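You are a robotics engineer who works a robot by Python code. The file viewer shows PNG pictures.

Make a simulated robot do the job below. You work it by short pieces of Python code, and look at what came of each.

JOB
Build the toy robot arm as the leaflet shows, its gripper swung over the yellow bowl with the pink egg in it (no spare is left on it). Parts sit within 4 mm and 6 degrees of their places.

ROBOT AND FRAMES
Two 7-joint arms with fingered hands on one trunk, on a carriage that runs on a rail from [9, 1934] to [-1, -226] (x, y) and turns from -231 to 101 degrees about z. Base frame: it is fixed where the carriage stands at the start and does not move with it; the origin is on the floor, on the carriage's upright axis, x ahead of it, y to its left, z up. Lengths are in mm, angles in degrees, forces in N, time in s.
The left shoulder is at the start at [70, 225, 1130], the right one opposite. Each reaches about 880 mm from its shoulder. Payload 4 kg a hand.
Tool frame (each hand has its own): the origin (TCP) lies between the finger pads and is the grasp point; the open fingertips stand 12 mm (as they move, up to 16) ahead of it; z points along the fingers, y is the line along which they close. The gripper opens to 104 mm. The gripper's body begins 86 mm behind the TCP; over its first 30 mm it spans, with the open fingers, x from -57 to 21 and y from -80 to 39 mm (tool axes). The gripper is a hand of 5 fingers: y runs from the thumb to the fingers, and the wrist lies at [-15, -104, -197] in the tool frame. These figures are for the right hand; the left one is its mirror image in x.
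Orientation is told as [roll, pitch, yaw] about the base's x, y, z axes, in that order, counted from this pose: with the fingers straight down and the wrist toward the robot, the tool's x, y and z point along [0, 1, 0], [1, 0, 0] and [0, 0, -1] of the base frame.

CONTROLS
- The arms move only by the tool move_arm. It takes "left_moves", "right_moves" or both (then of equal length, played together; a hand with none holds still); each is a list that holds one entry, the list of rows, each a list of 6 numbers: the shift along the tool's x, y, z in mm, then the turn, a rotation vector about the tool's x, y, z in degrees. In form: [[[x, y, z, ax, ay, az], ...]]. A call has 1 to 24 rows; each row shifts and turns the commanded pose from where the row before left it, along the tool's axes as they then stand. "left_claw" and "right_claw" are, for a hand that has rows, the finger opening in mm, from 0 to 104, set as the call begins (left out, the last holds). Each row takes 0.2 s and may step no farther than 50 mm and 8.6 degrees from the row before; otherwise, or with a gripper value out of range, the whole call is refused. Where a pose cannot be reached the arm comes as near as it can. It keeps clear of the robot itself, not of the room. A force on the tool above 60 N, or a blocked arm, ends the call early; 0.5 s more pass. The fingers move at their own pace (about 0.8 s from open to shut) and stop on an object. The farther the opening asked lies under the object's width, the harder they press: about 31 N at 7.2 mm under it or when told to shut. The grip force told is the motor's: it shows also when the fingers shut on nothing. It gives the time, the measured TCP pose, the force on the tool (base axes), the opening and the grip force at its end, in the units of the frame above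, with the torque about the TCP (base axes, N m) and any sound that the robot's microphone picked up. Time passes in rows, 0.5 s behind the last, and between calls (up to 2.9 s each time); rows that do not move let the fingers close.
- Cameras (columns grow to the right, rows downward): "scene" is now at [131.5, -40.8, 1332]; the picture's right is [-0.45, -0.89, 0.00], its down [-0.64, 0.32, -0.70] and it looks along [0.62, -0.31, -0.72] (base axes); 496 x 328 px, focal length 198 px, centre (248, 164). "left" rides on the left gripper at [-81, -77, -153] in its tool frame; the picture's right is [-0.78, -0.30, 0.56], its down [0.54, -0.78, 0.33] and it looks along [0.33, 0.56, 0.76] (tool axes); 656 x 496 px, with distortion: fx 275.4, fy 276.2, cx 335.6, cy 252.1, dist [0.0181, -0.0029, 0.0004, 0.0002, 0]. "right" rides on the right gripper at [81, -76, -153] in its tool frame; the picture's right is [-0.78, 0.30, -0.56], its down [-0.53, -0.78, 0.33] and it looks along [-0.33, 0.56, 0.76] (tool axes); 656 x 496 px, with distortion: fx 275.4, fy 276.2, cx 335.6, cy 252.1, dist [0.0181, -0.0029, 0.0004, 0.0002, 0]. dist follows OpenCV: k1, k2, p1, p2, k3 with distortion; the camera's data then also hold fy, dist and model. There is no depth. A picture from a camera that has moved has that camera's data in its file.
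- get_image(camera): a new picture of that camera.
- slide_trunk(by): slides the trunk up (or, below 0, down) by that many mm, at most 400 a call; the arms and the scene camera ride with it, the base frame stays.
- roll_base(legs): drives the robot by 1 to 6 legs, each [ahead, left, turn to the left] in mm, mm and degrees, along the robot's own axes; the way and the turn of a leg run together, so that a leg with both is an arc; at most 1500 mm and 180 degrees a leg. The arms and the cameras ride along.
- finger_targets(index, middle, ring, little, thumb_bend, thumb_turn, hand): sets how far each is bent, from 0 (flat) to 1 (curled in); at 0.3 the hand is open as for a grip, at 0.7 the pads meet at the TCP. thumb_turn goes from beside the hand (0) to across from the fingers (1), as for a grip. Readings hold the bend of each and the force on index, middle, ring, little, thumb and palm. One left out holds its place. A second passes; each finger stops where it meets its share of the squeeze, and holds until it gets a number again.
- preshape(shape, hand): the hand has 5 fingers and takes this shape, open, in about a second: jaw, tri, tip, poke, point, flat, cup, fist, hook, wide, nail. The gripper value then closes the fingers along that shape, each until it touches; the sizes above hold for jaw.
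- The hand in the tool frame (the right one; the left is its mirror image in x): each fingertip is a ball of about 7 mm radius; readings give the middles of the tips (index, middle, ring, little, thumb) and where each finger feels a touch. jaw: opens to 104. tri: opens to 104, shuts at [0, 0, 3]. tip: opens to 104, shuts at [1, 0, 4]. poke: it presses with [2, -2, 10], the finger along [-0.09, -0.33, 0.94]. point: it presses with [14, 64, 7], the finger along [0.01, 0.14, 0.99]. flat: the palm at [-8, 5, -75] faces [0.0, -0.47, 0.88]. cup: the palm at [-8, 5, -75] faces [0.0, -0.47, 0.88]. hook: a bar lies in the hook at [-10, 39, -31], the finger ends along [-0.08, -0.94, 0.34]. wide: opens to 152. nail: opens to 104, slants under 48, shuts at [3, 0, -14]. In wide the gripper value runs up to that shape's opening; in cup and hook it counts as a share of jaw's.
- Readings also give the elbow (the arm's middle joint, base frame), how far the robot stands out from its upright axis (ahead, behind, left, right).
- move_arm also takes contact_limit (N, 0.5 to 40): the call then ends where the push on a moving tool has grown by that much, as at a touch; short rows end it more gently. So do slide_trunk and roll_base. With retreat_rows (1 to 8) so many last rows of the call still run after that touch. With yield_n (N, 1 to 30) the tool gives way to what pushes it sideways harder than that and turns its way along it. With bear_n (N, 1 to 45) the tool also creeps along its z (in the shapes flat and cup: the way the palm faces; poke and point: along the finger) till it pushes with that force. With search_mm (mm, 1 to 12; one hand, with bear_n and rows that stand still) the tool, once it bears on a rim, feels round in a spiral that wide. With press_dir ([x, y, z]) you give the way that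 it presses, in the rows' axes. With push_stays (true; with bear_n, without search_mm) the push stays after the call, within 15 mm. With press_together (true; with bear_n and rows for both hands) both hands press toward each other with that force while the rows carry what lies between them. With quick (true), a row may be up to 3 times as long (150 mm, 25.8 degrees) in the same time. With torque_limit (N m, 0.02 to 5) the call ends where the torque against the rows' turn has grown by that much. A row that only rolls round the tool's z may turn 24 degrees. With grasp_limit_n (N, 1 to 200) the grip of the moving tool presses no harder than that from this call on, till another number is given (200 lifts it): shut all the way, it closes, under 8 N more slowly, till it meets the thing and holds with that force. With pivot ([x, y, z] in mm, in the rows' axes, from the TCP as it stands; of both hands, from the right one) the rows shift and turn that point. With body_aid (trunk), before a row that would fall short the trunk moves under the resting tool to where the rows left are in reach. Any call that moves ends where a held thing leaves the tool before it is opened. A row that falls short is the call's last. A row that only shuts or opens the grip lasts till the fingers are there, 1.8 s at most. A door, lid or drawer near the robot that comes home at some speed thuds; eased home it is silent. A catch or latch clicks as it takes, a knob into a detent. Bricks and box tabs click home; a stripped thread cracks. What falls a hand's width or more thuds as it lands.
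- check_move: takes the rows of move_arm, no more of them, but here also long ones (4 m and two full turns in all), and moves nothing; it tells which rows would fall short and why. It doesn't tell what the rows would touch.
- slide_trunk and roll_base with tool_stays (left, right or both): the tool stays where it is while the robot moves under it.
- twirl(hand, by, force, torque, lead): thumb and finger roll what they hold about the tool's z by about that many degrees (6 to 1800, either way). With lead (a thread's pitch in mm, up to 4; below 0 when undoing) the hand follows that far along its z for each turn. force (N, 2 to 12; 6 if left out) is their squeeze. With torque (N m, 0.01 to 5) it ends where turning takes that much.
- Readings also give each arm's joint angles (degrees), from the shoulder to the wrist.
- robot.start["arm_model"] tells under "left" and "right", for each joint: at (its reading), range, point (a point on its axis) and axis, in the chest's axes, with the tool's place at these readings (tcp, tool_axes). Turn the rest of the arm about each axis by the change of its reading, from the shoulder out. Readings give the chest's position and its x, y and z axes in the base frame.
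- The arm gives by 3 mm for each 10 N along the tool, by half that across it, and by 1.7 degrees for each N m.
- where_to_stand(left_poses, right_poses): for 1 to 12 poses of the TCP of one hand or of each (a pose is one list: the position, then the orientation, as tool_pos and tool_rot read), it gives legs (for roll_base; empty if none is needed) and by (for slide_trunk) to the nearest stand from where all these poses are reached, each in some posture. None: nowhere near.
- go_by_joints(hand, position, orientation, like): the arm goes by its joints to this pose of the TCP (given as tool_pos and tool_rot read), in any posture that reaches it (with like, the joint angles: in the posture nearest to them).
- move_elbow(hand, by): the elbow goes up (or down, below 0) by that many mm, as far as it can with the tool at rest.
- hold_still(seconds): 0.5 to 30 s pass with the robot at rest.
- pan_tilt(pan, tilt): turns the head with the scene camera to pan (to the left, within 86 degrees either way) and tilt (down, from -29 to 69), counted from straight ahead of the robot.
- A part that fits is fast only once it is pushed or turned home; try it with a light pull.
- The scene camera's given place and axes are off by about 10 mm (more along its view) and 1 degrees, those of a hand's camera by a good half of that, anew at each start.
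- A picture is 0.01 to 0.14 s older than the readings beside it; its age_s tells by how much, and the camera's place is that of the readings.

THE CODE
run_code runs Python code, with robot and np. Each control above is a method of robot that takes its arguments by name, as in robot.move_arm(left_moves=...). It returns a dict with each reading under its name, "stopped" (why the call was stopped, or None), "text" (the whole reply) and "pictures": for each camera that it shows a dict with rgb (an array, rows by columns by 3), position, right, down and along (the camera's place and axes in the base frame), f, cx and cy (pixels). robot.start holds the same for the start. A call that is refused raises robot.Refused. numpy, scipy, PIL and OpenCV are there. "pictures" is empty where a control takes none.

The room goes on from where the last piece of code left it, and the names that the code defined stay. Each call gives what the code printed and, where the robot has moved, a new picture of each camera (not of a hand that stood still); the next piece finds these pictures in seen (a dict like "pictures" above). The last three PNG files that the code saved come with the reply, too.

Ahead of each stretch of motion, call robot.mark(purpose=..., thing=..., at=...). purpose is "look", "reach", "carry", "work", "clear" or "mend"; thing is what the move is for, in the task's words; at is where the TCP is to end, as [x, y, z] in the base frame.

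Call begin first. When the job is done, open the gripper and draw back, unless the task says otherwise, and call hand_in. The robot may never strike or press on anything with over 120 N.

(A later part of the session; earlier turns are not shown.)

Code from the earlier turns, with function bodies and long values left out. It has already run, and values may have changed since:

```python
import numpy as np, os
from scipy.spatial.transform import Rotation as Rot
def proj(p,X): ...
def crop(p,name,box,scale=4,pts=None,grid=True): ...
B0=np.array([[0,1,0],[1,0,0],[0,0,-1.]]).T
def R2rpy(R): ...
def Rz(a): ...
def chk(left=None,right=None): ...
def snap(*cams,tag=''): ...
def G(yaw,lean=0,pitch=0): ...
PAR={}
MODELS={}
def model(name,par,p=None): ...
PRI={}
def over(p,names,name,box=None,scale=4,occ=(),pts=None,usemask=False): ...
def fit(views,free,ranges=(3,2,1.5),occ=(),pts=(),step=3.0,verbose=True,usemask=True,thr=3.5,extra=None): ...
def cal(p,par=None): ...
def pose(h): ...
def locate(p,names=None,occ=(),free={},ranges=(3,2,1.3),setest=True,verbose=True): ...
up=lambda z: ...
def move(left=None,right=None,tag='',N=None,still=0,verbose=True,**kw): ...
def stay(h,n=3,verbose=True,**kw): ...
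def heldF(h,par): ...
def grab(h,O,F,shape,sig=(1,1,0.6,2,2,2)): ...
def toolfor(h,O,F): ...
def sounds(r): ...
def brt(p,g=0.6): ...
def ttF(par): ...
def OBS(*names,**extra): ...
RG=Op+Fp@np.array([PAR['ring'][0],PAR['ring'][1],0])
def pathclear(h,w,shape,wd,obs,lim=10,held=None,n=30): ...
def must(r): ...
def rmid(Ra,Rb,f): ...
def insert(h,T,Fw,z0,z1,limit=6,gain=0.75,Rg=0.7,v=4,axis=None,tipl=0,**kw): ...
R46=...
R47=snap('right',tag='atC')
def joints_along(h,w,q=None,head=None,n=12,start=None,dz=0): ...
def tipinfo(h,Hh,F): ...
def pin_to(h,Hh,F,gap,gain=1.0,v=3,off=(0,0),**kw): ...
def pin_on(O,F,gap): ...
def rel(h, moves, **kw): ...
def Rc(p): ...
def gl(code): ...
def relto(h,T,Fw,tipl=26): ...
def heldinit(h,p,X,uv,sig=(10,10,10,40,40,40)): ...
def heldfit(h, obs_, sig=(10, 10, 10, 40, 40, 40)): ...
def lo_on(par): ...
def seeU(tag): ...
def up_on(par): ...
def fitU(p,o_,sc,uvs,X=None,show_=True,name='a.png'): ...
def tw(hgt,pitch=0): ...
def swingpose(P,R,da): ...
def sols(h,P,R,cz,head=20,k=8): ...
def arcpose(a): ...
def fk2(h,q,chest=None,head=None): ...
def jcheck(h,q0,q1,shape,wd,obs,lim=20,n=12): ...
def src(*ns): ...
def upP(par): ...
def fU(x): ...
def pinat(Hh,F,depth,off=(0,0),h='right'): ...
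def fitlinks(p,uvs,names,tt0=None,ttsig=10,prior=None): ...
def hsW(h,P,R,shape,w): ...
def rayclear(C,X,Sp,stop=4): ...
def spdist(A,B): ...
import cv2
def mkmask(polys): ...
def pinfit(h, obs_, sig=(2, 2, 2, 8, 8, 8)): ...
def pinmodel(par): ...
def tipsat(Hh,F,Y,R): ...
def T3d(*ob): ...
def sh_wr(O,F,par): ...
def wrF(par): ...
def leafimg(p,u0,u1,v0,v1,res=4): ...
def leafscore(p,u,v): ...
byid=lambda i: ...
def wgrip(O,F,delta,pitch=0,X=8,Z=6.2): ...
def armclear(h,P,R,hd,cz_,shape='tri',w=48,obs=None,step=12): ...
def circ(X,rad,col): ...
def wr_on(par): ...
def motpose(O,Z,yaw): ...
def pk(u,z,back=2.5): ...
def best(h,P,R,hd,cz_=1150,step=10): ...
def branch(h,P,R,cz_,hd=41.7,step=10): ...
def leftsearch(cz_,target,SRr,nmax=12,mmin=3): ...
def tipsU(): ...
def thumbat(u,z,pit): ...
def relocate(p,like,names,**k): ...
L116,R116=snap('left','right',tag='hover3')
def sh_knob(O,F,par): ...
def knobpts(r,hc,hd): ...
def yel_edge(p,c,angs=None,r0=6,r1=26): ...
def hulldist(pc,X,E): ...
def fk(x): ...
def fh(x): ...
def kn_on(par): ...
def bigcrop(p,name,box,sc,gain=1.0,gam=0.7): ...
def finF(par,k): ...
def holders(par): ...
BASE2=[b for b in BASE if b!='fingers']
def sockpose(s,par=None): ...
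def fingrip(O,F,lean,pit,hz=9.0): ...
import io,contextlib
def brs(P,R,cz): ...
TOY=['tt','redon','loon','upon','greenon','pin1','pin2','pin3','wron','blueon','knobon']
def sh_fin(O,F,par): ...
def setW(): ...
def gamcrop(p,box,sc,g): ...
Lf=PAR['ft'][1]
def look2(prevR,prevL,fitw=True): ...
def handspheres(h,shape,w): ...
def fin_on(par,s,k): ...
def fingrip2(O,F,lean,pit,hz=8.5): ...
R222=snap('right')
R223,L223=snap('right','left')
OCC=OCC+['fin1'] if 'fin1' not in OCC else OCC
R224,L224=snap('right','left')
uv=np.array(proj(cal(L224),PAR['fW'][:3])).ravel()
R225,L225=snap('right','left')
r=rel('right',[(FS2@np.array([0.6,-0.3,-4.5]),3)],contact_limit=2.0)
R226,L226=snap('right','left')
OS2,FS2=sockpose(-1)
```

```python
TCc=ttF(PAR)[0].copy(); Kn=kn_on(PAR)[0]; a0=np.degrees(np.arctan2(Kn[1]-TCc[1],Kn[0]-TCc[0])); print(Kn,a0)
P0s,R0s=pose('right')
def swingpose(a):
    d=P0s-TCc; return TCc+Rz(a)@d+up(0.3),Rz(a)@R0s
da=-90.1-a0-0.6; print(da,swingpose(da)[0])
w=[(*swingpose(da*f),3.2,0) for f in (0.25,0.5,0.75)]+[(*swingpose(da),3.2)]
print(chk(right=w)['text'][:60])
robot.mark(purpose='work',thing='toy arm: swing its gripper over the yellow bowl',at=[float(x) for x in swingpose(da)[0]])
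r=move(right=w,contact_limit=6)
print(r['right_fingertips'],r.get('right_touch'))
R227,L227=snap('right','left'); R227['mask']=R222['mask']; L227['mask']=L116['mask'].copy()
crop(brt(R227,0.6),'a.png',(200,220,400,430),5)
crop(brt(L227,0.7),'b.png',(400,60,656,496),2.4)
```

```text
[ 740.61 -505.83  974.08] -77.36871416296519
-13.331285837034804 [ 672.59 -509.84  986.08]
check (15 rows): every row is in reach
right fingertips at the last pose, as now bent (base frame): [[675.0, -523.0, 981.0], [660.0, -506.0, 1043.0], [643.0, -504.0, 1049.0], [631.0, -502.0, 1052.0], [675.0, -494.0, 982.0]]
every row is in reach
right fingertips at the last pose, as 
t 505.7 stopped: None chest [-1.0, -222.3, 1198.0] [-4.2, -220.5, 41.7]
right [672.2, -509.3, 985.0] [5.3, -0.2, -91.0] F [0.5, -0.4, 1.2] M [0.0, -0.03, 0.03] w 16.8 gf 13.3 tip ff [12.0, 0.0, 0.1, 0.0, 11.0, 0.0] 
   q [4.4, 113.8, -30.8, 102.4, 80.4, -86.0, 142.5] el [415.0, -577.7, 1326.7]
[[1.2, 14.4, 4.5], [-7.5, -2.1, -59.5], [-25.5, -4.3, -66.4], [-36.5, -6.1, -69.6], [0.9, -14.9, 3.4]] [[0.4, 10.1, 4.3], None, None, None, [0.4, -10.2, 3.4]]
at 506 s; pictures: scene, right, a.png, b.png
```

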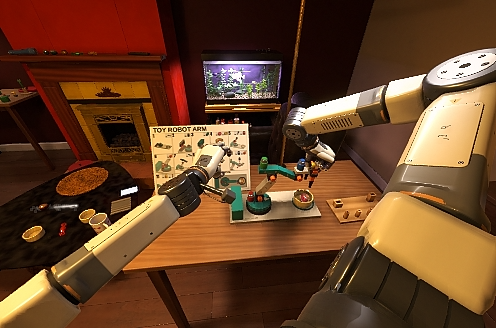

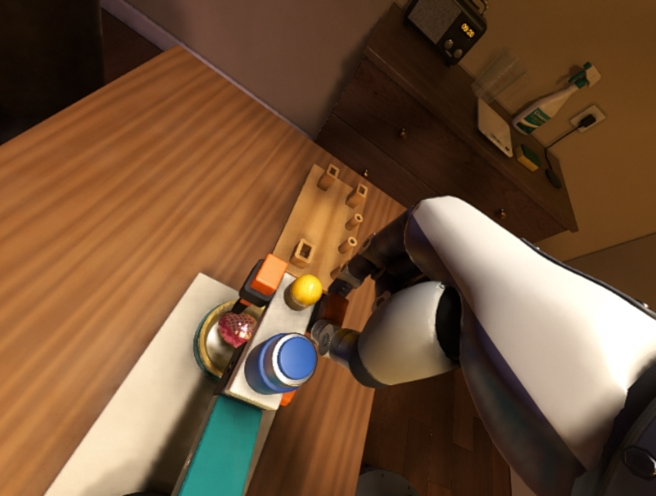

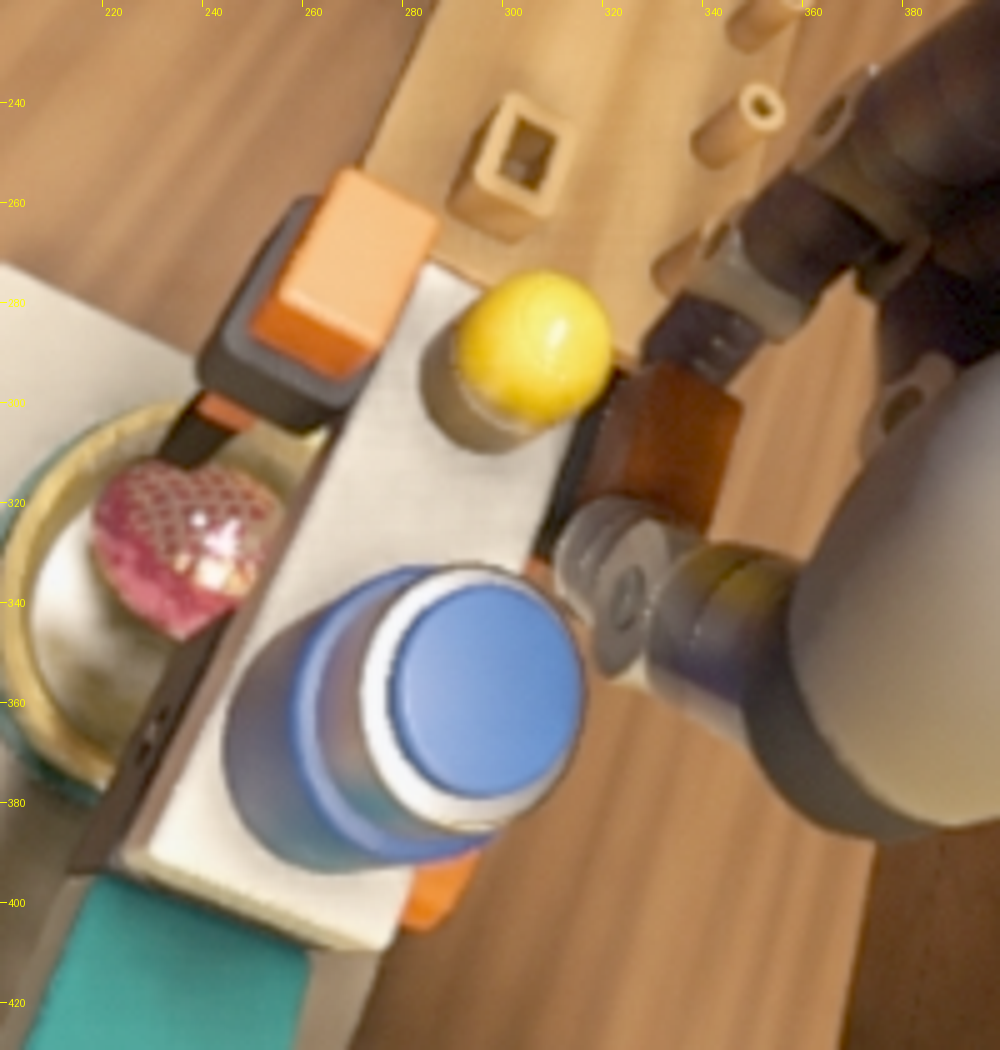

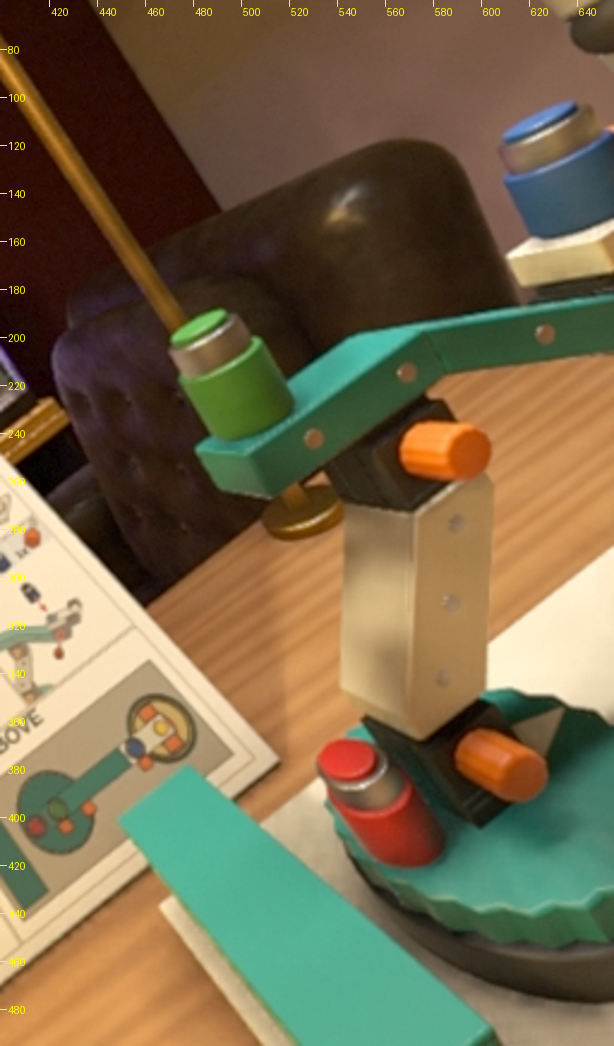

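```python
PAR['tt']=np.array([-90.0]); PRI['tt']=(np.array([-90.0]),np.array([5.]))
relocate(L227,L224,['plate','leaf','drum','cover2','pole'],occ=OCC,ranges=(3,2,1.3))
relocate(R227,R226,['plate','pole','rack2','fhold','bowlon'],occ=OCC+['held_right','rack2'],ranges=(5,3,2,1.3))
fit([(L227,['tt','redon','pin1','loon','pin2','upon','greenon']),(R227,['wron','blueon','knobon','upon','fin1'])],{'tt':None,'loT':[2,3],'upT':[1,2,3],'wrT':[1,2,3]},ranges=(4,3,2,1.3),occ=OCC+['held_right'],step=1.5) if False else None
fit([(L227,['tt','redon','pin1'])],{'tt':None},ranges=(4,3,2,1.3),occ=OCC,step=1.5)
MODELS['finW']; setW()
fit([(L227,['loon','pin2','upon','greenon','blueon','wron']),(R227,['wron','blueon','knobon','upon','fin1'])],{'loT':[2,3],'upT':[1,2,3],'wrT':[1,2,3]},ranges=(5,3,2,1.3),occ=OCC+['finW'],step=1.5)
Kn,Fk=kn_on(PAR); print(Kn,np.degrees(np.arctan2(Kn[1]-TCc[1],Kn[0]-TCc[0])),np.degrees(Rot.from_matrix(Fk).as_euler('ZYX')))
over(brt(L227,0.7),TOY+['drum'],'b.png',box=(440,80,656,480),scale=2.8,occ=OCC)
over(brt(R227,0.7),TOY+['fin1','bowlon','plate'],'a.png',box=(170,230,380,480),scale=4,occ=OCC,usemask=True)
```

```text
rms [(243, 371, 0.28)]
  i_243 [ 0.11  0.21  0.3  -0.01 -0.04 -0.15] +- [0.29 0.27 0.19 0.03 0.03 0.03]
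  tool [ 659.92 -190.7  1043.77] [  0.06 -47.11 -22.  ] | minus est [-0.19 -0.06  0.11] | minus reading [-0.88  0.1   0.37]
rms [(242, 284, 0.42)]
  i_242 [ 0.84  1.22  0.1  -0.04 -0.08 -0.48] +- [0.35 0.32 0.26 0.04 0.05 0.04]
  tool [ 672.66 -510.75  985.39] [  5.12  -0.24 -90.57] | minus est [ 0.22 -1.12 -0.26] | minus reading [ 0.46 -1.45  0.39]
rms [(243, 332, 0.46)]
  tt [-89.64] +- [0.1]
rms [(243, 997, 0.46), (242, 652, 0.53)]
  loT [ 1.85  0.76  0.54 -0.17] +- [0.07 0.17]
  upT [-0.6   1.94 -0.77  0.26] +- [0.03 0.12 0.19]
  wrT [-0.33  0.33 -1.22  1.31] +- [0.05 0.11 0.09]
[ 701.03 -510.45  972.7 ] -89.35122175737236 [-88.22   3.03  -1.39]
at 506 s; pictures: b.png, a.png
```

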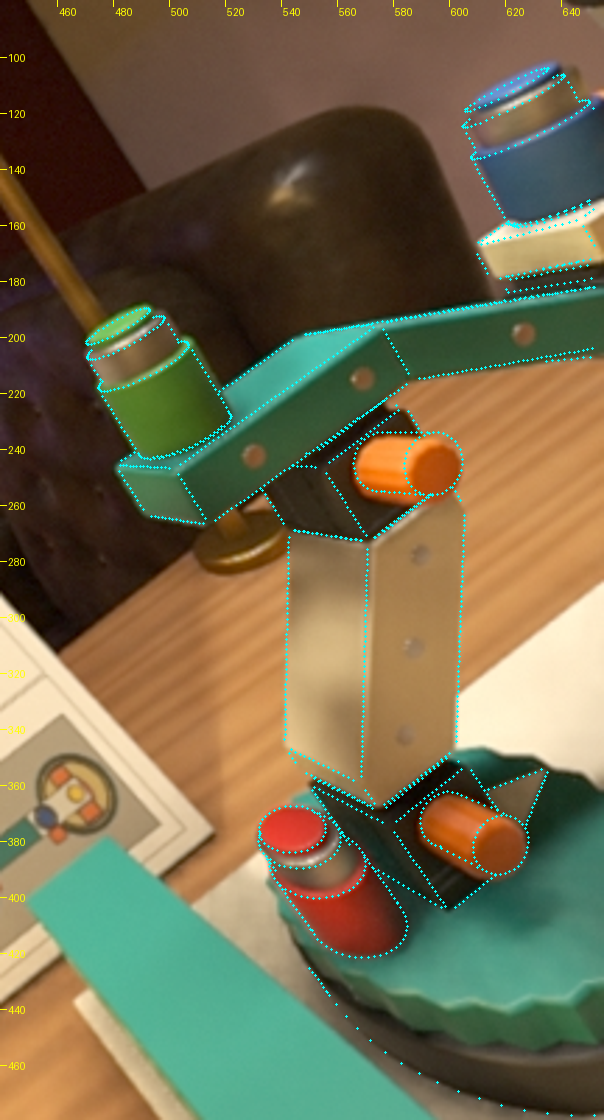

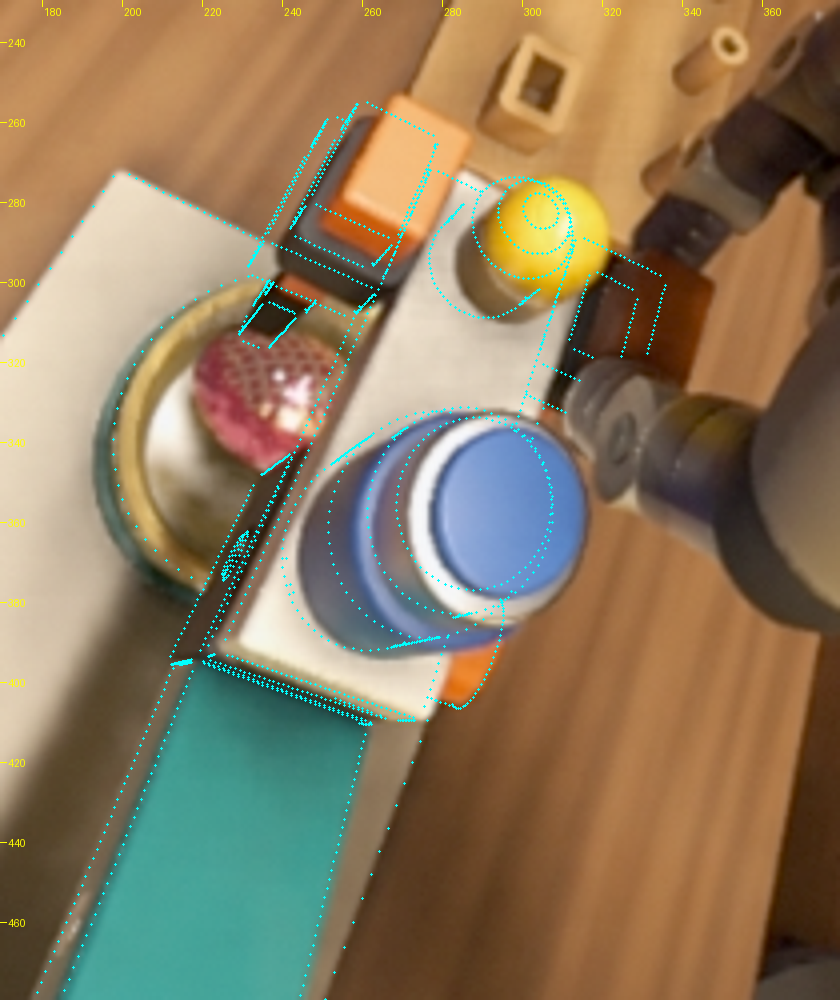

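```python
PAR['wrT'][1:]=[0.3,1.5,-0.7]; PAR['upT'][1:]=[1.9,0.3,-0.3]; PAR['loT'][2:]=[0.5,-0.5]
fit([(L227,['loon','pin2','upon','greenon','blueon','wron']),(R227,['wron','blueon','knobon','upon','fin1'])],{'loT':[2,3],'upT':[1,2,3],'wrT':[1,2,3]},ranges=(4,3,2,1.3),occ=OCC+['finW'],step=1.5)
Kn,Fk=kn_on(PAR); print(Kn,np.degrees(np.arctan2(Kn[1]-TCc[1],Kn[0]-TCc[0])),np.degrees(Rot.from_matrix(Fk).as_euler('ZYX')))
OS2,FS2=sockpose(-1); relto('right',OS2,FS2,Lf)
over(brt(R227,0.7),TOY+['fin1','bowlon','plate'],'a.png',box=(170,230,380,480),scale=4,occ=OCC,usemask=True)
obsT=OBS(*BASE2,'loon','upon','greenon','redon','bowlsolid','pin2','wron','blueon','pin3','knobon','fin1','fin2','fhold')
P,R=pose('right')
wR=[(P+np.array([-1,0,22.]),R,8,10),(P+np.array([-20,-10,100.]),R,24)]
pathclear('right',wR,'tip',32,obsT,20,n=30)
```

```text
rms [(243, 991, 0.47), (242, 850, 0.49)]
  loT [ 1.85  0.76  0.62 -0.12] +- [0.07 0.17]
  upT [-0.6   1.74 -1.    0.26] +- [0.03 0.12 0.19]
  wrT [-0.33  0.17  2.78 -1.05] +- [0.04 0.11 0.07]
[ 697.24 -510.35  973.35] -90.48741079995708 [-90.54   2.66   2.36]
root [ 0.16 -1.14  1.75] tip [  0.52  -5.2  -71.45] rot [-3.18 -0.28  0.04]
path: [(5.3, ('thumb', 'blueon'), 0), (6.2, ('thumb', 'wron'), 0), (6.7, ('index', 'fin2'), 1), (7.0, ('thumb', 'fin2'), 0), (8.9, ('index', 'wron'), 0), (16.8, ('index', 'knobon'), 1), (16.8, ('thumb', 'knobon'), 0)]
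at 506 s; pictures: a.png
```

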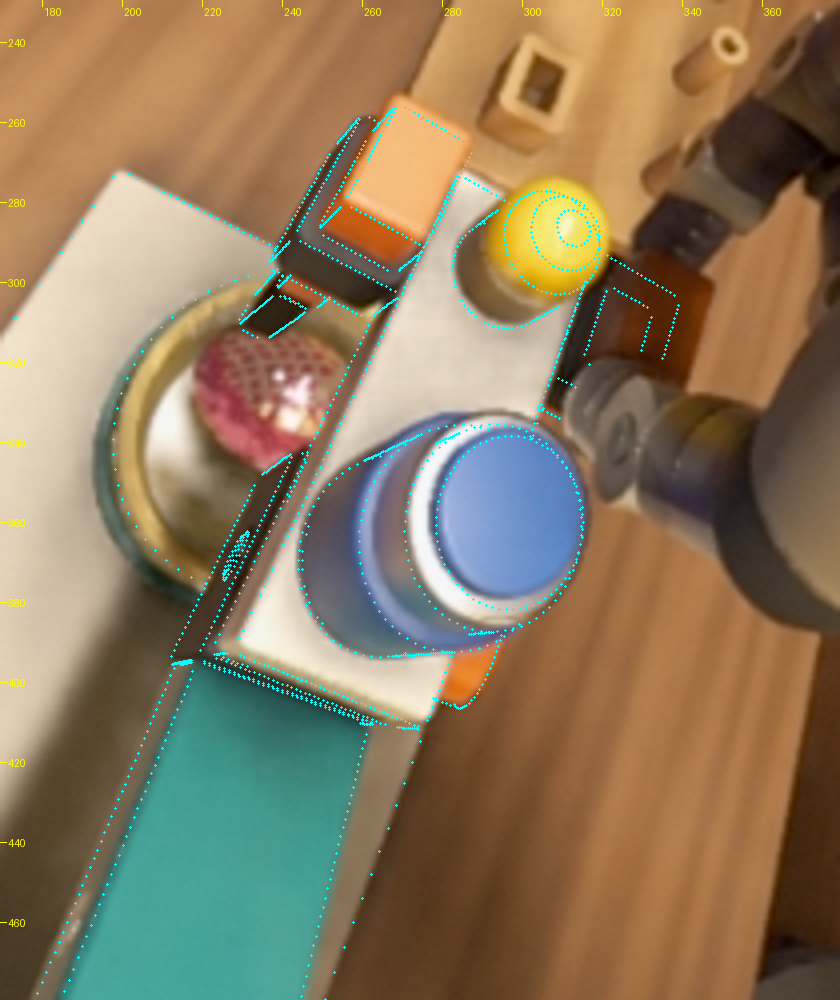

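```python
robot.mark(purpose='clear',thing='orange finger',at=[float(x) for x in wR[-1][0]])
r=stay('right',2,right_claw=31); print(sounds(r))
assert r['right_finger forces'][0]<1 and r['right_finger forces'][4]<1
r=must(move(right=wR))
R228,L228,S228=snap('right','left','scene'); R228['mask']=R47['mask']; L228['mask']=L116['mask'].copy()
crop(brt(R228,0.7),'a.png',(170,260,370,470),5)
```

```text
t 507.2 stopped: None chest [-0.9, -222.1, 1198.1] [-4.2, -220.5, 41.7]
right [672.3, -509.3, 984.6] [5.2, -0.2, -91.0] F [-0.2, -0.5, 0.4] M [-0.01, 0.01, -0.02] w 32.9 gf 0.0 tip ff [0.0, 0.1, 0.1, 0.0, 0.0, 0.0] 
   q [4.4, 113.7, -30.8, 102.3, 80.4, -86.0, 142.5] el [413.8, -575.2, 1324.3]
   tips [[0.0, 23.4, 4.7], [-8.4, -3.5, -48.1], [0.3, -23.9, 3.3]]
[]
t 509.0 stopped: None chest [-1.1, -222.0, 1198.1] [-4.2, -220.5, 41.7]
right [651.9, -519.9, 1084.4] [5.2, -0.2, -91.0] F [-0.4, 0.9, -0.7] M [-0.01, 0.01, -0.02] w 32.9 gf 0.1 tip ff [0.0, 0.1, 0.1, 0.0, 0.0, 0.0] 
   q [14.3, 125.3, -32.8, 104.9, 89.3, -90.0, 134.5] el [365.8, -579.1, 1382.2]
at 509 s; pictures: scene, right, a.png
```

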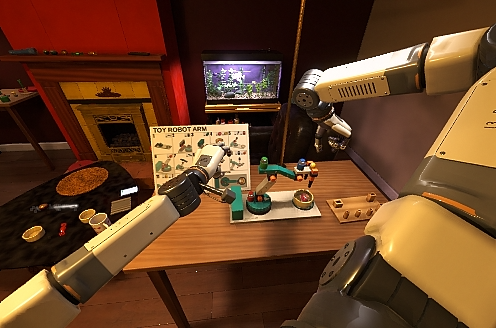

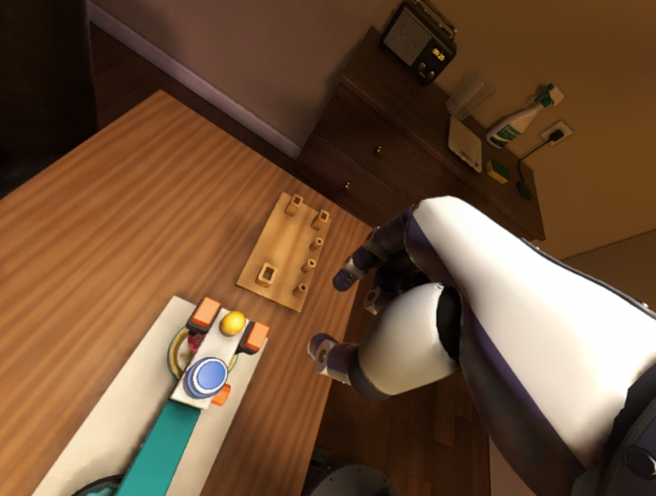

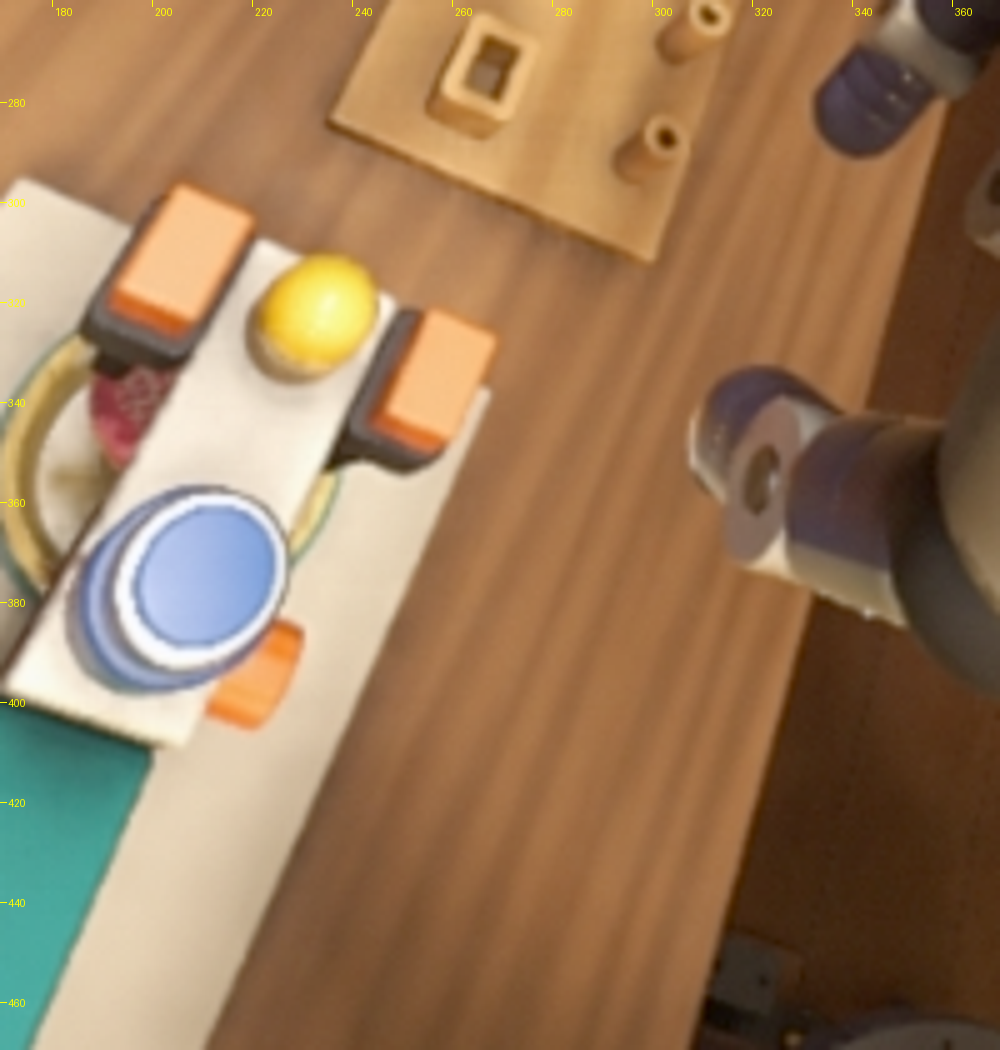

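```python
P,R=pose('right'); PL_,RL_=pose('left')
def rpy2R(rpy): return Rot.from_euler('xyz',rpy,degrees=True).as_matrix()@B0
print(R2rpy(rpy2R([5,-20,30])))
Re=G(5,0,-12); Pe=np.array([520,-560,1030.])
wE=[(np.array([600,-545,1085.]),rmid(R,Re,0.45),24,30),(Pe,Re,20)]
RLe=rpy2R([0,-40,-30]); PLe=np.array([540,-110,1060.])
wL=[(PLe,RLe,14)]
pathclear('right',wE,'tip',80,obsT,80,n=30); pathclear('left',wL,'tri',80,obsT,80,n=20)
print(chk(right=wE,left=wL)['text'][:200])
joints_along('right',wE,n=5); joints_along('left',wL,n=3)
def fakeproj(h,P,R,X):
    cp={'right':([81,-76,-153],[-0.78,0.30,-0.56],[-0.53,-0.78,0.33],[-0.33,0.56,0.76]),'left':([-81,-77,-153],[-0.78,-0.30,0.56],[0.54,-0.78,0.33],[0.33,0.56,0.76])}[h]
    c=P+R@np.array(cp[0]); d=R.T@(np.array(X)-c); return np.round([335+275*d@cp[1]/(d@cp[3]),252+276*d@cp[2]/(d@cp[3]),np.linalg.norm(d)])
for X in ([699,-510,985],[699,-510,815],[699,-320,1030],[699,-320,830],[699,-220,820]): print(X,fakeproj('right',Pe,Re,X),fakeproj('left',PLe,RLe,X))
```

```text
[  5. -20.  30.]
path: [(69.8, ('thumb', 'blueon'), 0)]
path: []
check (15 rows): right hand would fall short: row 12, 13, 14, 15 (row 12: joint 2 at its end (1 is at the shoulder); short by 5.0 mm and 3.0 degrees; another posture of the arm reaches the last pose; with body_aid the robot looks for a place from which the rows are in reach)
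left fingertips at the last pose, as now bent (base frame): [[560.0, -131.0, 1078.0], [569.0, -116.0, 1078.0], [518.0, -67.0, 1098.0], [519.0, -55.0, 1102.0], [521.0, -98.0, 1037.0]]
right fingertips at the last pose, as now bent (base frame): [[544.0, -558.0, 1030.0], [508.0, -569.0, 1075.0], [505.0, -586.0, 1083.0], [504.0, -598.0, 1088.0], [498.0, -562.0, 1021.0]]
right hand would fall short: row 12, 13, 14, 15 (row 12: joint 2 at its end (1 is at the shoulder); short by 5.0 mm and 3.0 degrees; another posture of the arm reaches the last pose; with body_aid the
[ 635. -529. 1085.] [ 23. 131. -43. 115.  82. -81. 126.] [ 326. -590. 1398.] 390
[ 605. -541. 1082.] [ 35. 141. -57. 127.  70. -62. 111.] [ 253. -604. 1411.] 331
[ 571. -550. 1065.] [ 53. 147. -73. 134.  57. -48.  90.] [ 174. -637. 1368.] 295
[ 537. -557. 1042.] [ -27.   29.   92.  135.   52. -102.    9.] [ 224. -568.  943.] 292
[ 520. -560. 1030.] [-29.  25.  96. 133.  62. -99.  -4.] [ 199. -562.  937.] 302
[ 620. -164. 1049.] [ 75.  -9. -88.  77.  10. -22.  66.] [ 192.  150. 1115.] 540
[ 580. -137. 1055.] [ 81.  -1. -92.  88.  15. -22.  68.] [ 170.  195. 1145.] 504
[ 540. -110. 1060.] [ 87.   6. -96.  96.  18. -20.  71.] [ 143.  232. 1179.] 470
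[699, -510, 985] [317. 178. 343.] [528. 133. 548.]
[699, -510, 815] [256. 248. 455.] [575. 219. 614.]
[699, -320, 1030] [184.   9. 363.] [428. 185. 412.]
[699, -320, 830] [145. 160. 474.] [499. 290. 499.]
[699, -220, 820] [ 71. 113. 525.] [459. 341. 471.]
at 509 s; pictures: scene
```

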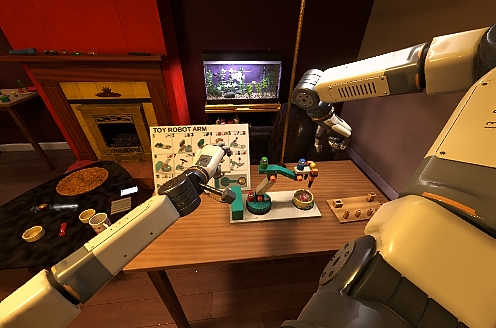

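```python
for Pe,yaw,pit in (([550,-660,1010.],20,-10),([550,-660,1010.],30,-10),([560,-640,1000.],15,-20),([545,-680,1020.],35,-15)):
    Pe=np.array(Pe); Re=G(yaw,0,pit)
    wE=[(np.array([610,-590,1075.]),rmid(R,Re,0.4),24,30),(Pe,Re,20)]
    b=io.StringIO()
    with contextlib.redirect_stdout(b): c=chk(right=wE,left=wL); pathclear('right',wE,'tip',80,obsT,90,n=30)
    print(Pe,yaw,pit,b.getvalue().split('\n')[0][:120],b.getvalue().strip().split('\n')[-1][:200])
    joints_along('right',wE,n=2)
    print([fakeproj('right',Pe,Re,X).tolist() for X in ([699,-510,985],[699,-510,815],[699,-320,1030],[699,-320,830],[699,-220,820])])
```

```text
[ 550. -660. 1010.] 20 -10 check (18 rows): every row is in reach path: [(69.6, ('thumb', 'blueon'), 0)]
[ 599. -603. 1062.] [ 41. 147. -75. 123.  64. -35.  90.] [ 206. -611. 1409.] 353
[ 550. -660. 1010.] [  40.  145. -102.  104.   30.   30.   72.] [ 213. -617. 1401.] 440
[[292.0, 126.0, 335.0], [235.0, 212.0, 443.0], [180.0, -67.0, 421.0], [146.0, 105.0, 514.0], [94.0, 55.0, 583.0]]
[ 550. -660. 1010.] 30 -10 check (19 rows): every row is in reach path: [(69.7, ('thumb', 'blueon'), 0)]
[ 599. -603. 1062.] [ 46. 147. -77. 122.  67. -34.  80.] [ 191. -625. 1390.] 357
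[ 550. -660. 1010.] [  38.  142. -103.   98.   28.   41.   68.] [ 232. -618. 1398.] 464
[[320.0, 142.0, 347.0], [259.0, 220.0, 452.0], [245.0, -24.0, 440.0], [195.0, 117.0, 530.0], [160.0, 73.0, 601.0]]
[ 560. -640. 1000.] 15 -20 check (17 rows): right hand would fall short: row 11, 12, 13, 14, 15, 16, 17 (row 11: joint 2 at its end (1 is at the sh path: [(69.4, ('thumb', 'blueon'), 0)]
[ 600. -599. 1060.] [ 42. 146. -77. 127.  49. -38. 107.] [ 205. -614. 1405.] 333
[ 560. -640. 1000.] [  52.  147. -106.  110.   44.   22.   55.] [ 172. -640. 1363.] 411
[[276.0, 150.0, 321.0], [213.0, 244.0, 420.0], [144.0, -37.0, 401.0], [103.0, 138.0, 486.0], [36.0, 87.0, 554.0]]
[ 545. -680. 1020.] 35 -15 check (20 rows): every row is in reach path: [(69.7, ('thumb', 'blueon'), 0)]
[ 598. -607. 1064.] [ 55. 147. -80. 122.  64. -35.  75.] [ 168. -643. 1357.] 354
[ 545. -680. 1020.] [  45.  141. -106.   91.   23.   50.   68.] [ 214. -636. 1373.] 492
[[313.0, 155.0, 375.0], [254.0, 230.0, 475.0], [253.0, 18.0, 478.0], [202.0, 137.0, 562.0], [173.0, 99.0, 635.0]]
at 509 s; pictures: scene
```

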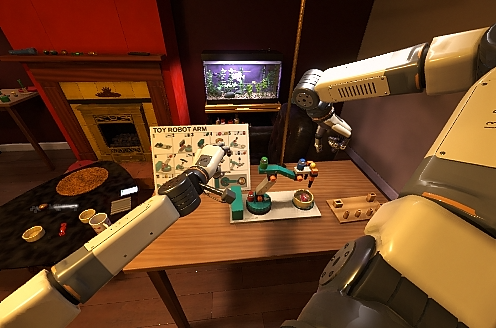

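```python
Pe=np.array([570,-720,1000.]); Re=G(28,0,-14)
wE=[(np.array([628,-630,1055.]),rmid(R,Re,0.4),26,40),(Pe,Re,22)]
c=chk(right=wE,left=wL); pathclear('right',wE,'tip',90,obsT,90,n=30)
joints_along('right',wE,n=5)
print([fakeproj('right',Pe,Re,X).tolist() for X in ([699,-510,985],[699,-510,815],[699,-320,1030],[699,-320,830],[699,-220,820])])
assert 'every row is in reach' in c['text']
robot.mark(purpose='clear',thing='toy robot arm',at=[float(x) for x in Pe])
r=must(move(right=wE,left=wL,right_claw=90,left_claw=90,still=1))
R230,L230,S230=snap('right','left','scene'); R230['mask']=R46['mask']; L230['mask']=L116['mask'].copy()
crop(brt(R230,0.8),'a.png',(100,0,380,280),4)
crop(brt(L230,0.8),'b.png',(380,80,640,400),3.4)
crop(S230,'c.png',(210,140,340,235),8)
```

```text
check (18 rows): every row is in reach
left fingertips at the last pose, as now bent (base frame): [[560.0, -131.0, 1078.0], [569.0, -116.0, 1078.0], [518.0, -68.0, 1098.0], [518.0, -56.0, 1102.0], [521.0, -98.0, 1037.0]]
right fingertips at the last pose, as now bent (base frame): [[592.0, -708.0, 1000.0], [562.0, -733.0, 1043.0], [565.0, -751.0, 1051.0], [569.0, -762.0, 1057.0], [552.0, -730.0, 990.0]]
path: [(68.0, ('thumb', 'blueon'), 0), (84.1, ('thumb', 'fin2'), 4), (88.3, ('thumb', 'knobon'), 3)]
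[ 643. -561. 1074.] [ 25. 132. -50. 113.  80. -72. 122.] [ 316. -591. 1401.] 399
[ 626. -626. 1054.] [ 36. 142. -74. 117.  63. -39. 101.] [ 243. -609. 1407.] 381
[ 605. -665. 1034.] [ 38. 145. -91. 110.  60.  -2.  75.] [ 218. -611. 1408.] 410
[ 582. -702. 1011.] [  36.  139. -105.   94.   44.   35.   68.] [ 248. -619. 1392.] 480
[ 570. -720. 1000.] [  39.  134. -110.   83.   37.   51.   63.] [ 264. -632. 1368.] 522
[[270.0, 101.0, 357.0], [216.0, 197.0, 454.0], [181.0, -72.0, 474.0], [144.0, 92.0, 552.0], [105.0, 48.0, 630.0]]
  (off target by [ 2.3  0.6 -1.4] 0.4 )
t 513.2 stopped: None chest [-0.8, -222.2, 1198.6] [-4.2, -220.5, 41.7]
left [540.5, -109.7, 1058.9] [0.1, -39.9, -30.2] F [-0.1, 0.4, 0.1] M [0.02, -0.01, 0.01] w 91.1 gf 0.1 tri ff [0.0, 0.0, 0.0, 0.0, 0.1, 0.0] 
   q [84.5, 6.8, -93.4, 96.5, 23.4, -20.7, 63.2] el [138.6, 231.1, 1162.1]
right [572.3, -719.4, 998.6] [0.3, -14.0, 28.2] F [-0.3, 0.4, 0.0] M [0.01, -0.01, -0.03] w 92.1 gf 0.0 tip ff [0.0, 0.0, 0.0, 0.0, 0.0, 0.0] 
   q [37.7, 133.2, -110.2, 82.5, 38.2, 51.6, 62.5] el [267.8, -632.4, 1365.8]
at 513 s; pictures: scene, right, left, a.png, b.png, c.png
```

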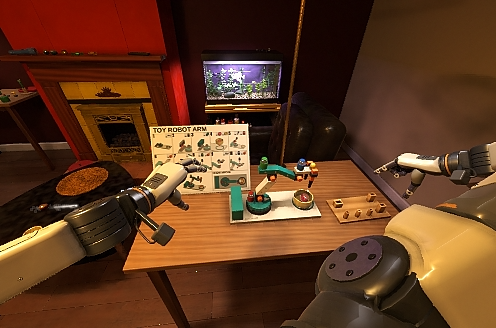

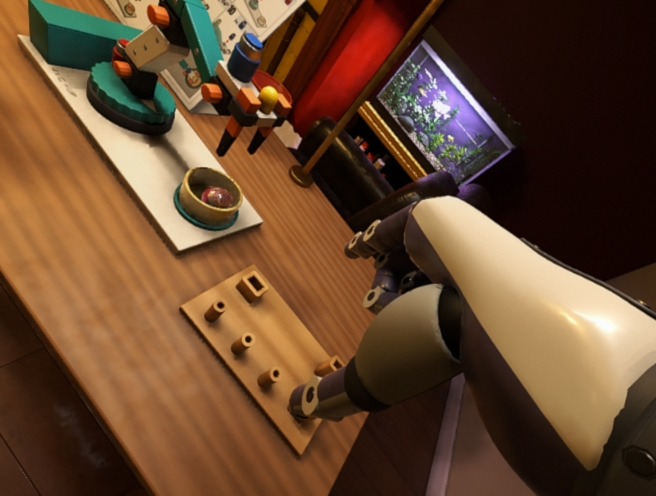

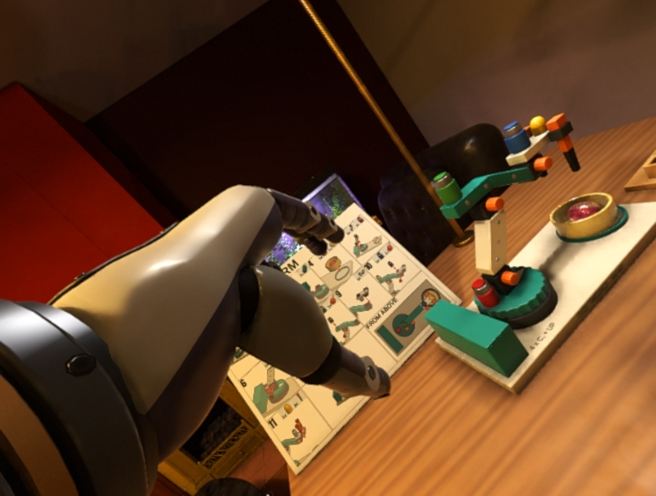

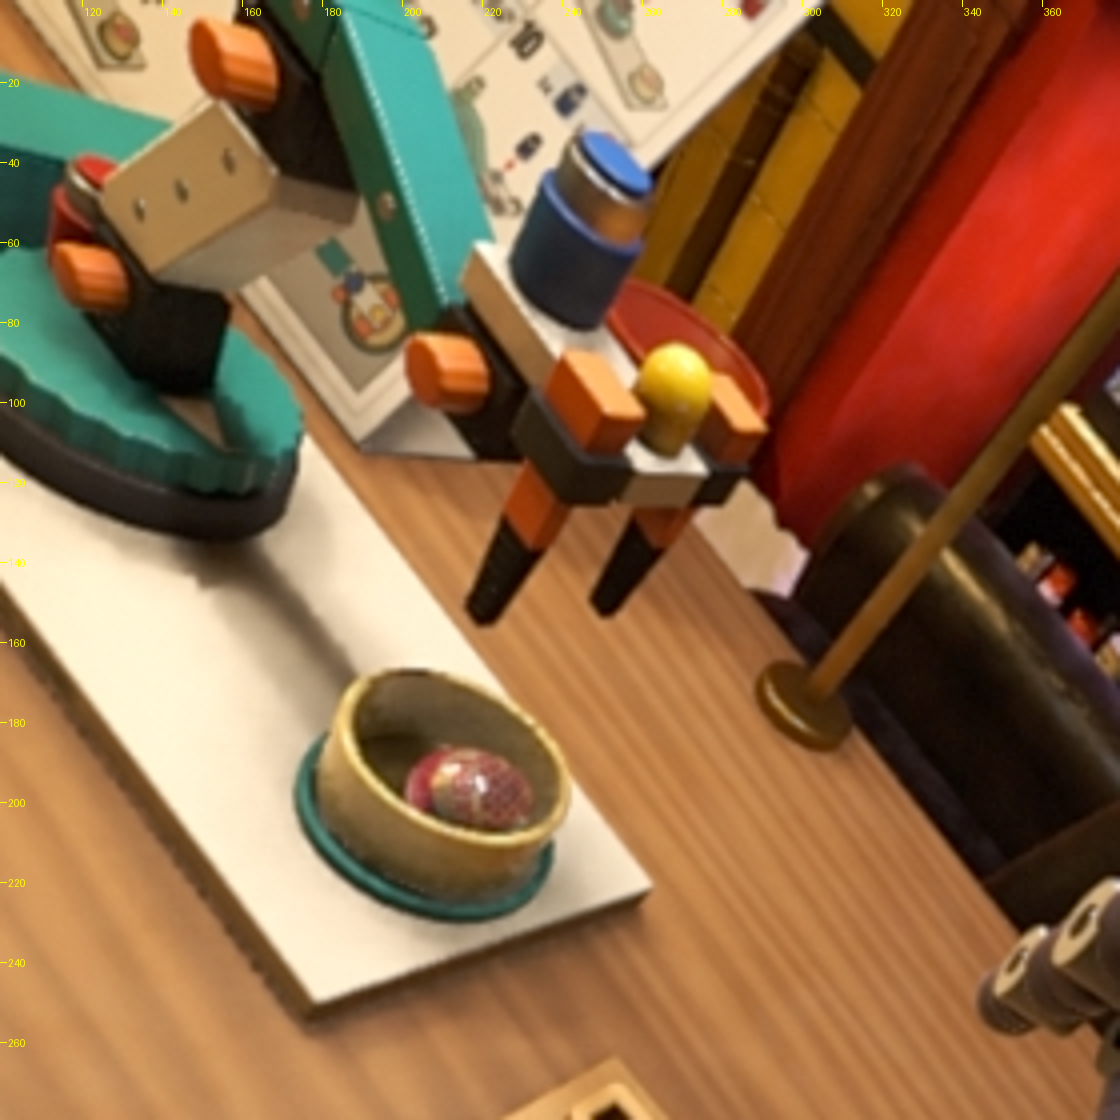

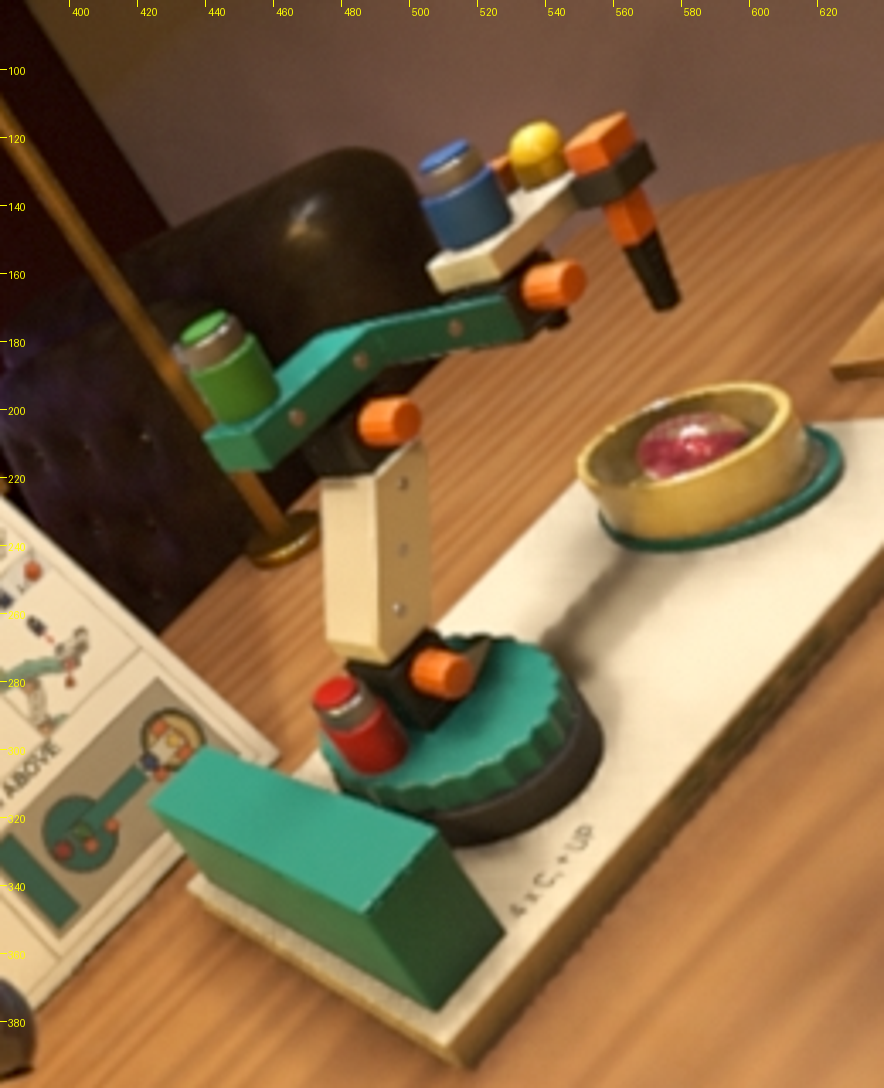

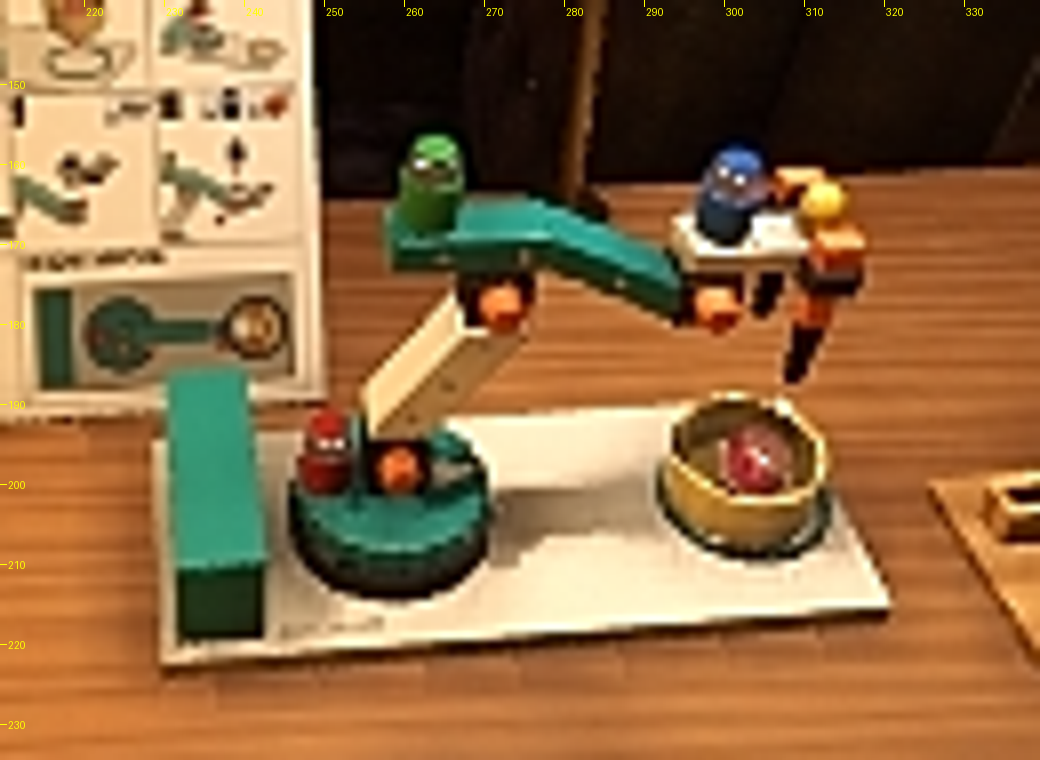

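```python
OCC=[o for o in OCC if o!='fin2']+['fin2']
locate(L230,['plate','leaf','drum','cover2','pole'],occ=OCC,ranges=(5,3,2,1.3))
locate(R230,['plate','drum','cover2','pole','rack2'],occ=OCC+['rack2'],ranges=(5,3,2,1.3))
relocate(R228,R227,['plate','pole','rack2','fhold','bowlon'],occ=OCC+['rack2'],ranges=(5,3,2,1.3))
relocate(L228,L227,['plate','leaf','drum','cover2','pole'],occ=OCC,ranges=(3,2,1.3))
ALLT=TOY+['fin1','fin2']
PAR['wrT'][1:]=[0.2,1.0,-0.3]
V4=[(p,ALLT) for p in (L230,R230,R228,L228)]
fit(V4,{'tt':None,'loT':None,'upT':None,'wrT':None},ranges=(4,3,2,1.3),occ=OCC,step=1.5)
for k in ('pin1','pin2','pin3'): PRI[k]=(np.array([0.]),np.array([3.]))
PRI['knT']=(np.zeros(3),np.array([2,2,2.]))
fit(V4,{'pin1':None,'pin2':None,'pin3':None,'f1':None,'f2':None,'knT':None},ranges=(2,1.3),occ=OCC,step=1.2)
fit([(p,['bowlon']) for p in (L230,R230,R228)],{'bowl2':None},ranges=(2,1.3),occ=[o for o in OCC if o!='bowlsolid'],step=1.5)
Kn,Fk=kn_on(PAR); print('knob',Kn,np.degrees(np.arctan2(Kn[1]-TCc[1],Kn[0]-TCc[0])),np.degrees(Rot.from_matrix(Fk).as_euler('ZYX')),'ring',RG)
over(brt(R230,0.8),ALLT+['bowlon','plate'],'a.png',box=(100,0,320,260),scale=4.2,occ=OCC)
over(brt(L230,0.8),ALLT+['bowlon','plate','cover2'],'b.png',box=(410,100,640,400),scale=3.6,occ=OCC)
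```

```text
rms [(248, 498, 0.33)]
  i_248 [-0.33  0.01 -0.39 -0.08 -0.09  0.04] +- [0.33 0.28 0.18 0.03 0.03 0.02]
  tool [ 540.05 -109.99 1058.88] [  0.18 -39.85 -30.21] | minus est [-0.15 -0.11 -0.68] | minus reading [-0.45 -0.29 -0.02]
rms [(247, 602, 0.34)]
  i_247 [-0.27  0.44  0.38 -0.03 -0.1  -0.04] +- [0.24 0.3  0.24 0.04 0.04 0.02]
  tool [ 572.15 -720.41  997.1 ] [  0.37 -14.04  28.27] | minus est [-0.15 -1.01 -1.5 ] | minus reading [-0.15 -1.01 -1.5 ]
rms [(244, 378, 0.37)]
  i_244 [ 0.45  0.48  0.43 -0.12  0.06 -0.13] +- [0.38 0.37 0.3  0.04 0.04 0.04]
  tool [ 652.96 -520.24 1085.37] [  5.07  -0.3  -90.85] | minus est [ 80.81 200.17  88.27] | minus reading [ 1.06 -0.34  0.97]
rms [(245, 367, 0.28)]
  i_245 [ 0.04  0.23  0.16 -0.01 -0.05 -0.15] +- [0.29 0.27 0.2  0.03 0.03 0.03]
  tool [ 659.7  -190.44 1043.85] [  0.04 -47.13 -21.98] | minus est [119.66 -80.45 -15.03] | minus reading [-1.    0.16  0.45]
rms [(248, 1126, 0.48), (247, 1057, 0.48), (244, 816, 0.49), (245, 1318, 0.46)]
  tt [-89.67] +- [0.09]
  loT [ 1.56  0.72  0.65 -0.08] +- [0.05 0.02 0.07 0.17]
  upT [-0.26  2.2   0.31 -0.01] +- [0.06 0.04 0.13 0.15]
  wrT [ 0.17 -0.27  0.1   0.35] +- [0.07 0.05 0.11 0.08]
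rms [(248, 1454, 0.46), (247, 1508, 0.45), (244, 1116, 0.46), (245, 1677, 0.46)]
  pin1 [0.89] +- [0.09]
  pin2 [0.] +- [3.54]
  pin3 [0.47] +- [0.1]
  f1 [ 0.39  0.65  0.39 -0.08  0.98  0.74] +- [0.09 0.06 0.13 0.51 0.15 0.12]
  f2 [-0.75 -1.14  0.51  0.55  0.68  0.57] +- [0.08 0.06 0.09 0.49 0.11 0.1 ]
  knT [-0.11  0.16  0.8 ] +- [0.1  0.1  0.11]
rms [(248, 130, 0.51), (247, 107, 0.46), (244, 34, 0.89)]
  bowl2 [2.07 2.98 0.11] +- [0.12 0.13 0.13]
knob [ 698.57 -510.2   974.03] -90.09047517551784 [-89.39   2.64   1.07] ring [ 697.76 -507.95  795.83]
at 513 s; pictures: a.png, b.png
```

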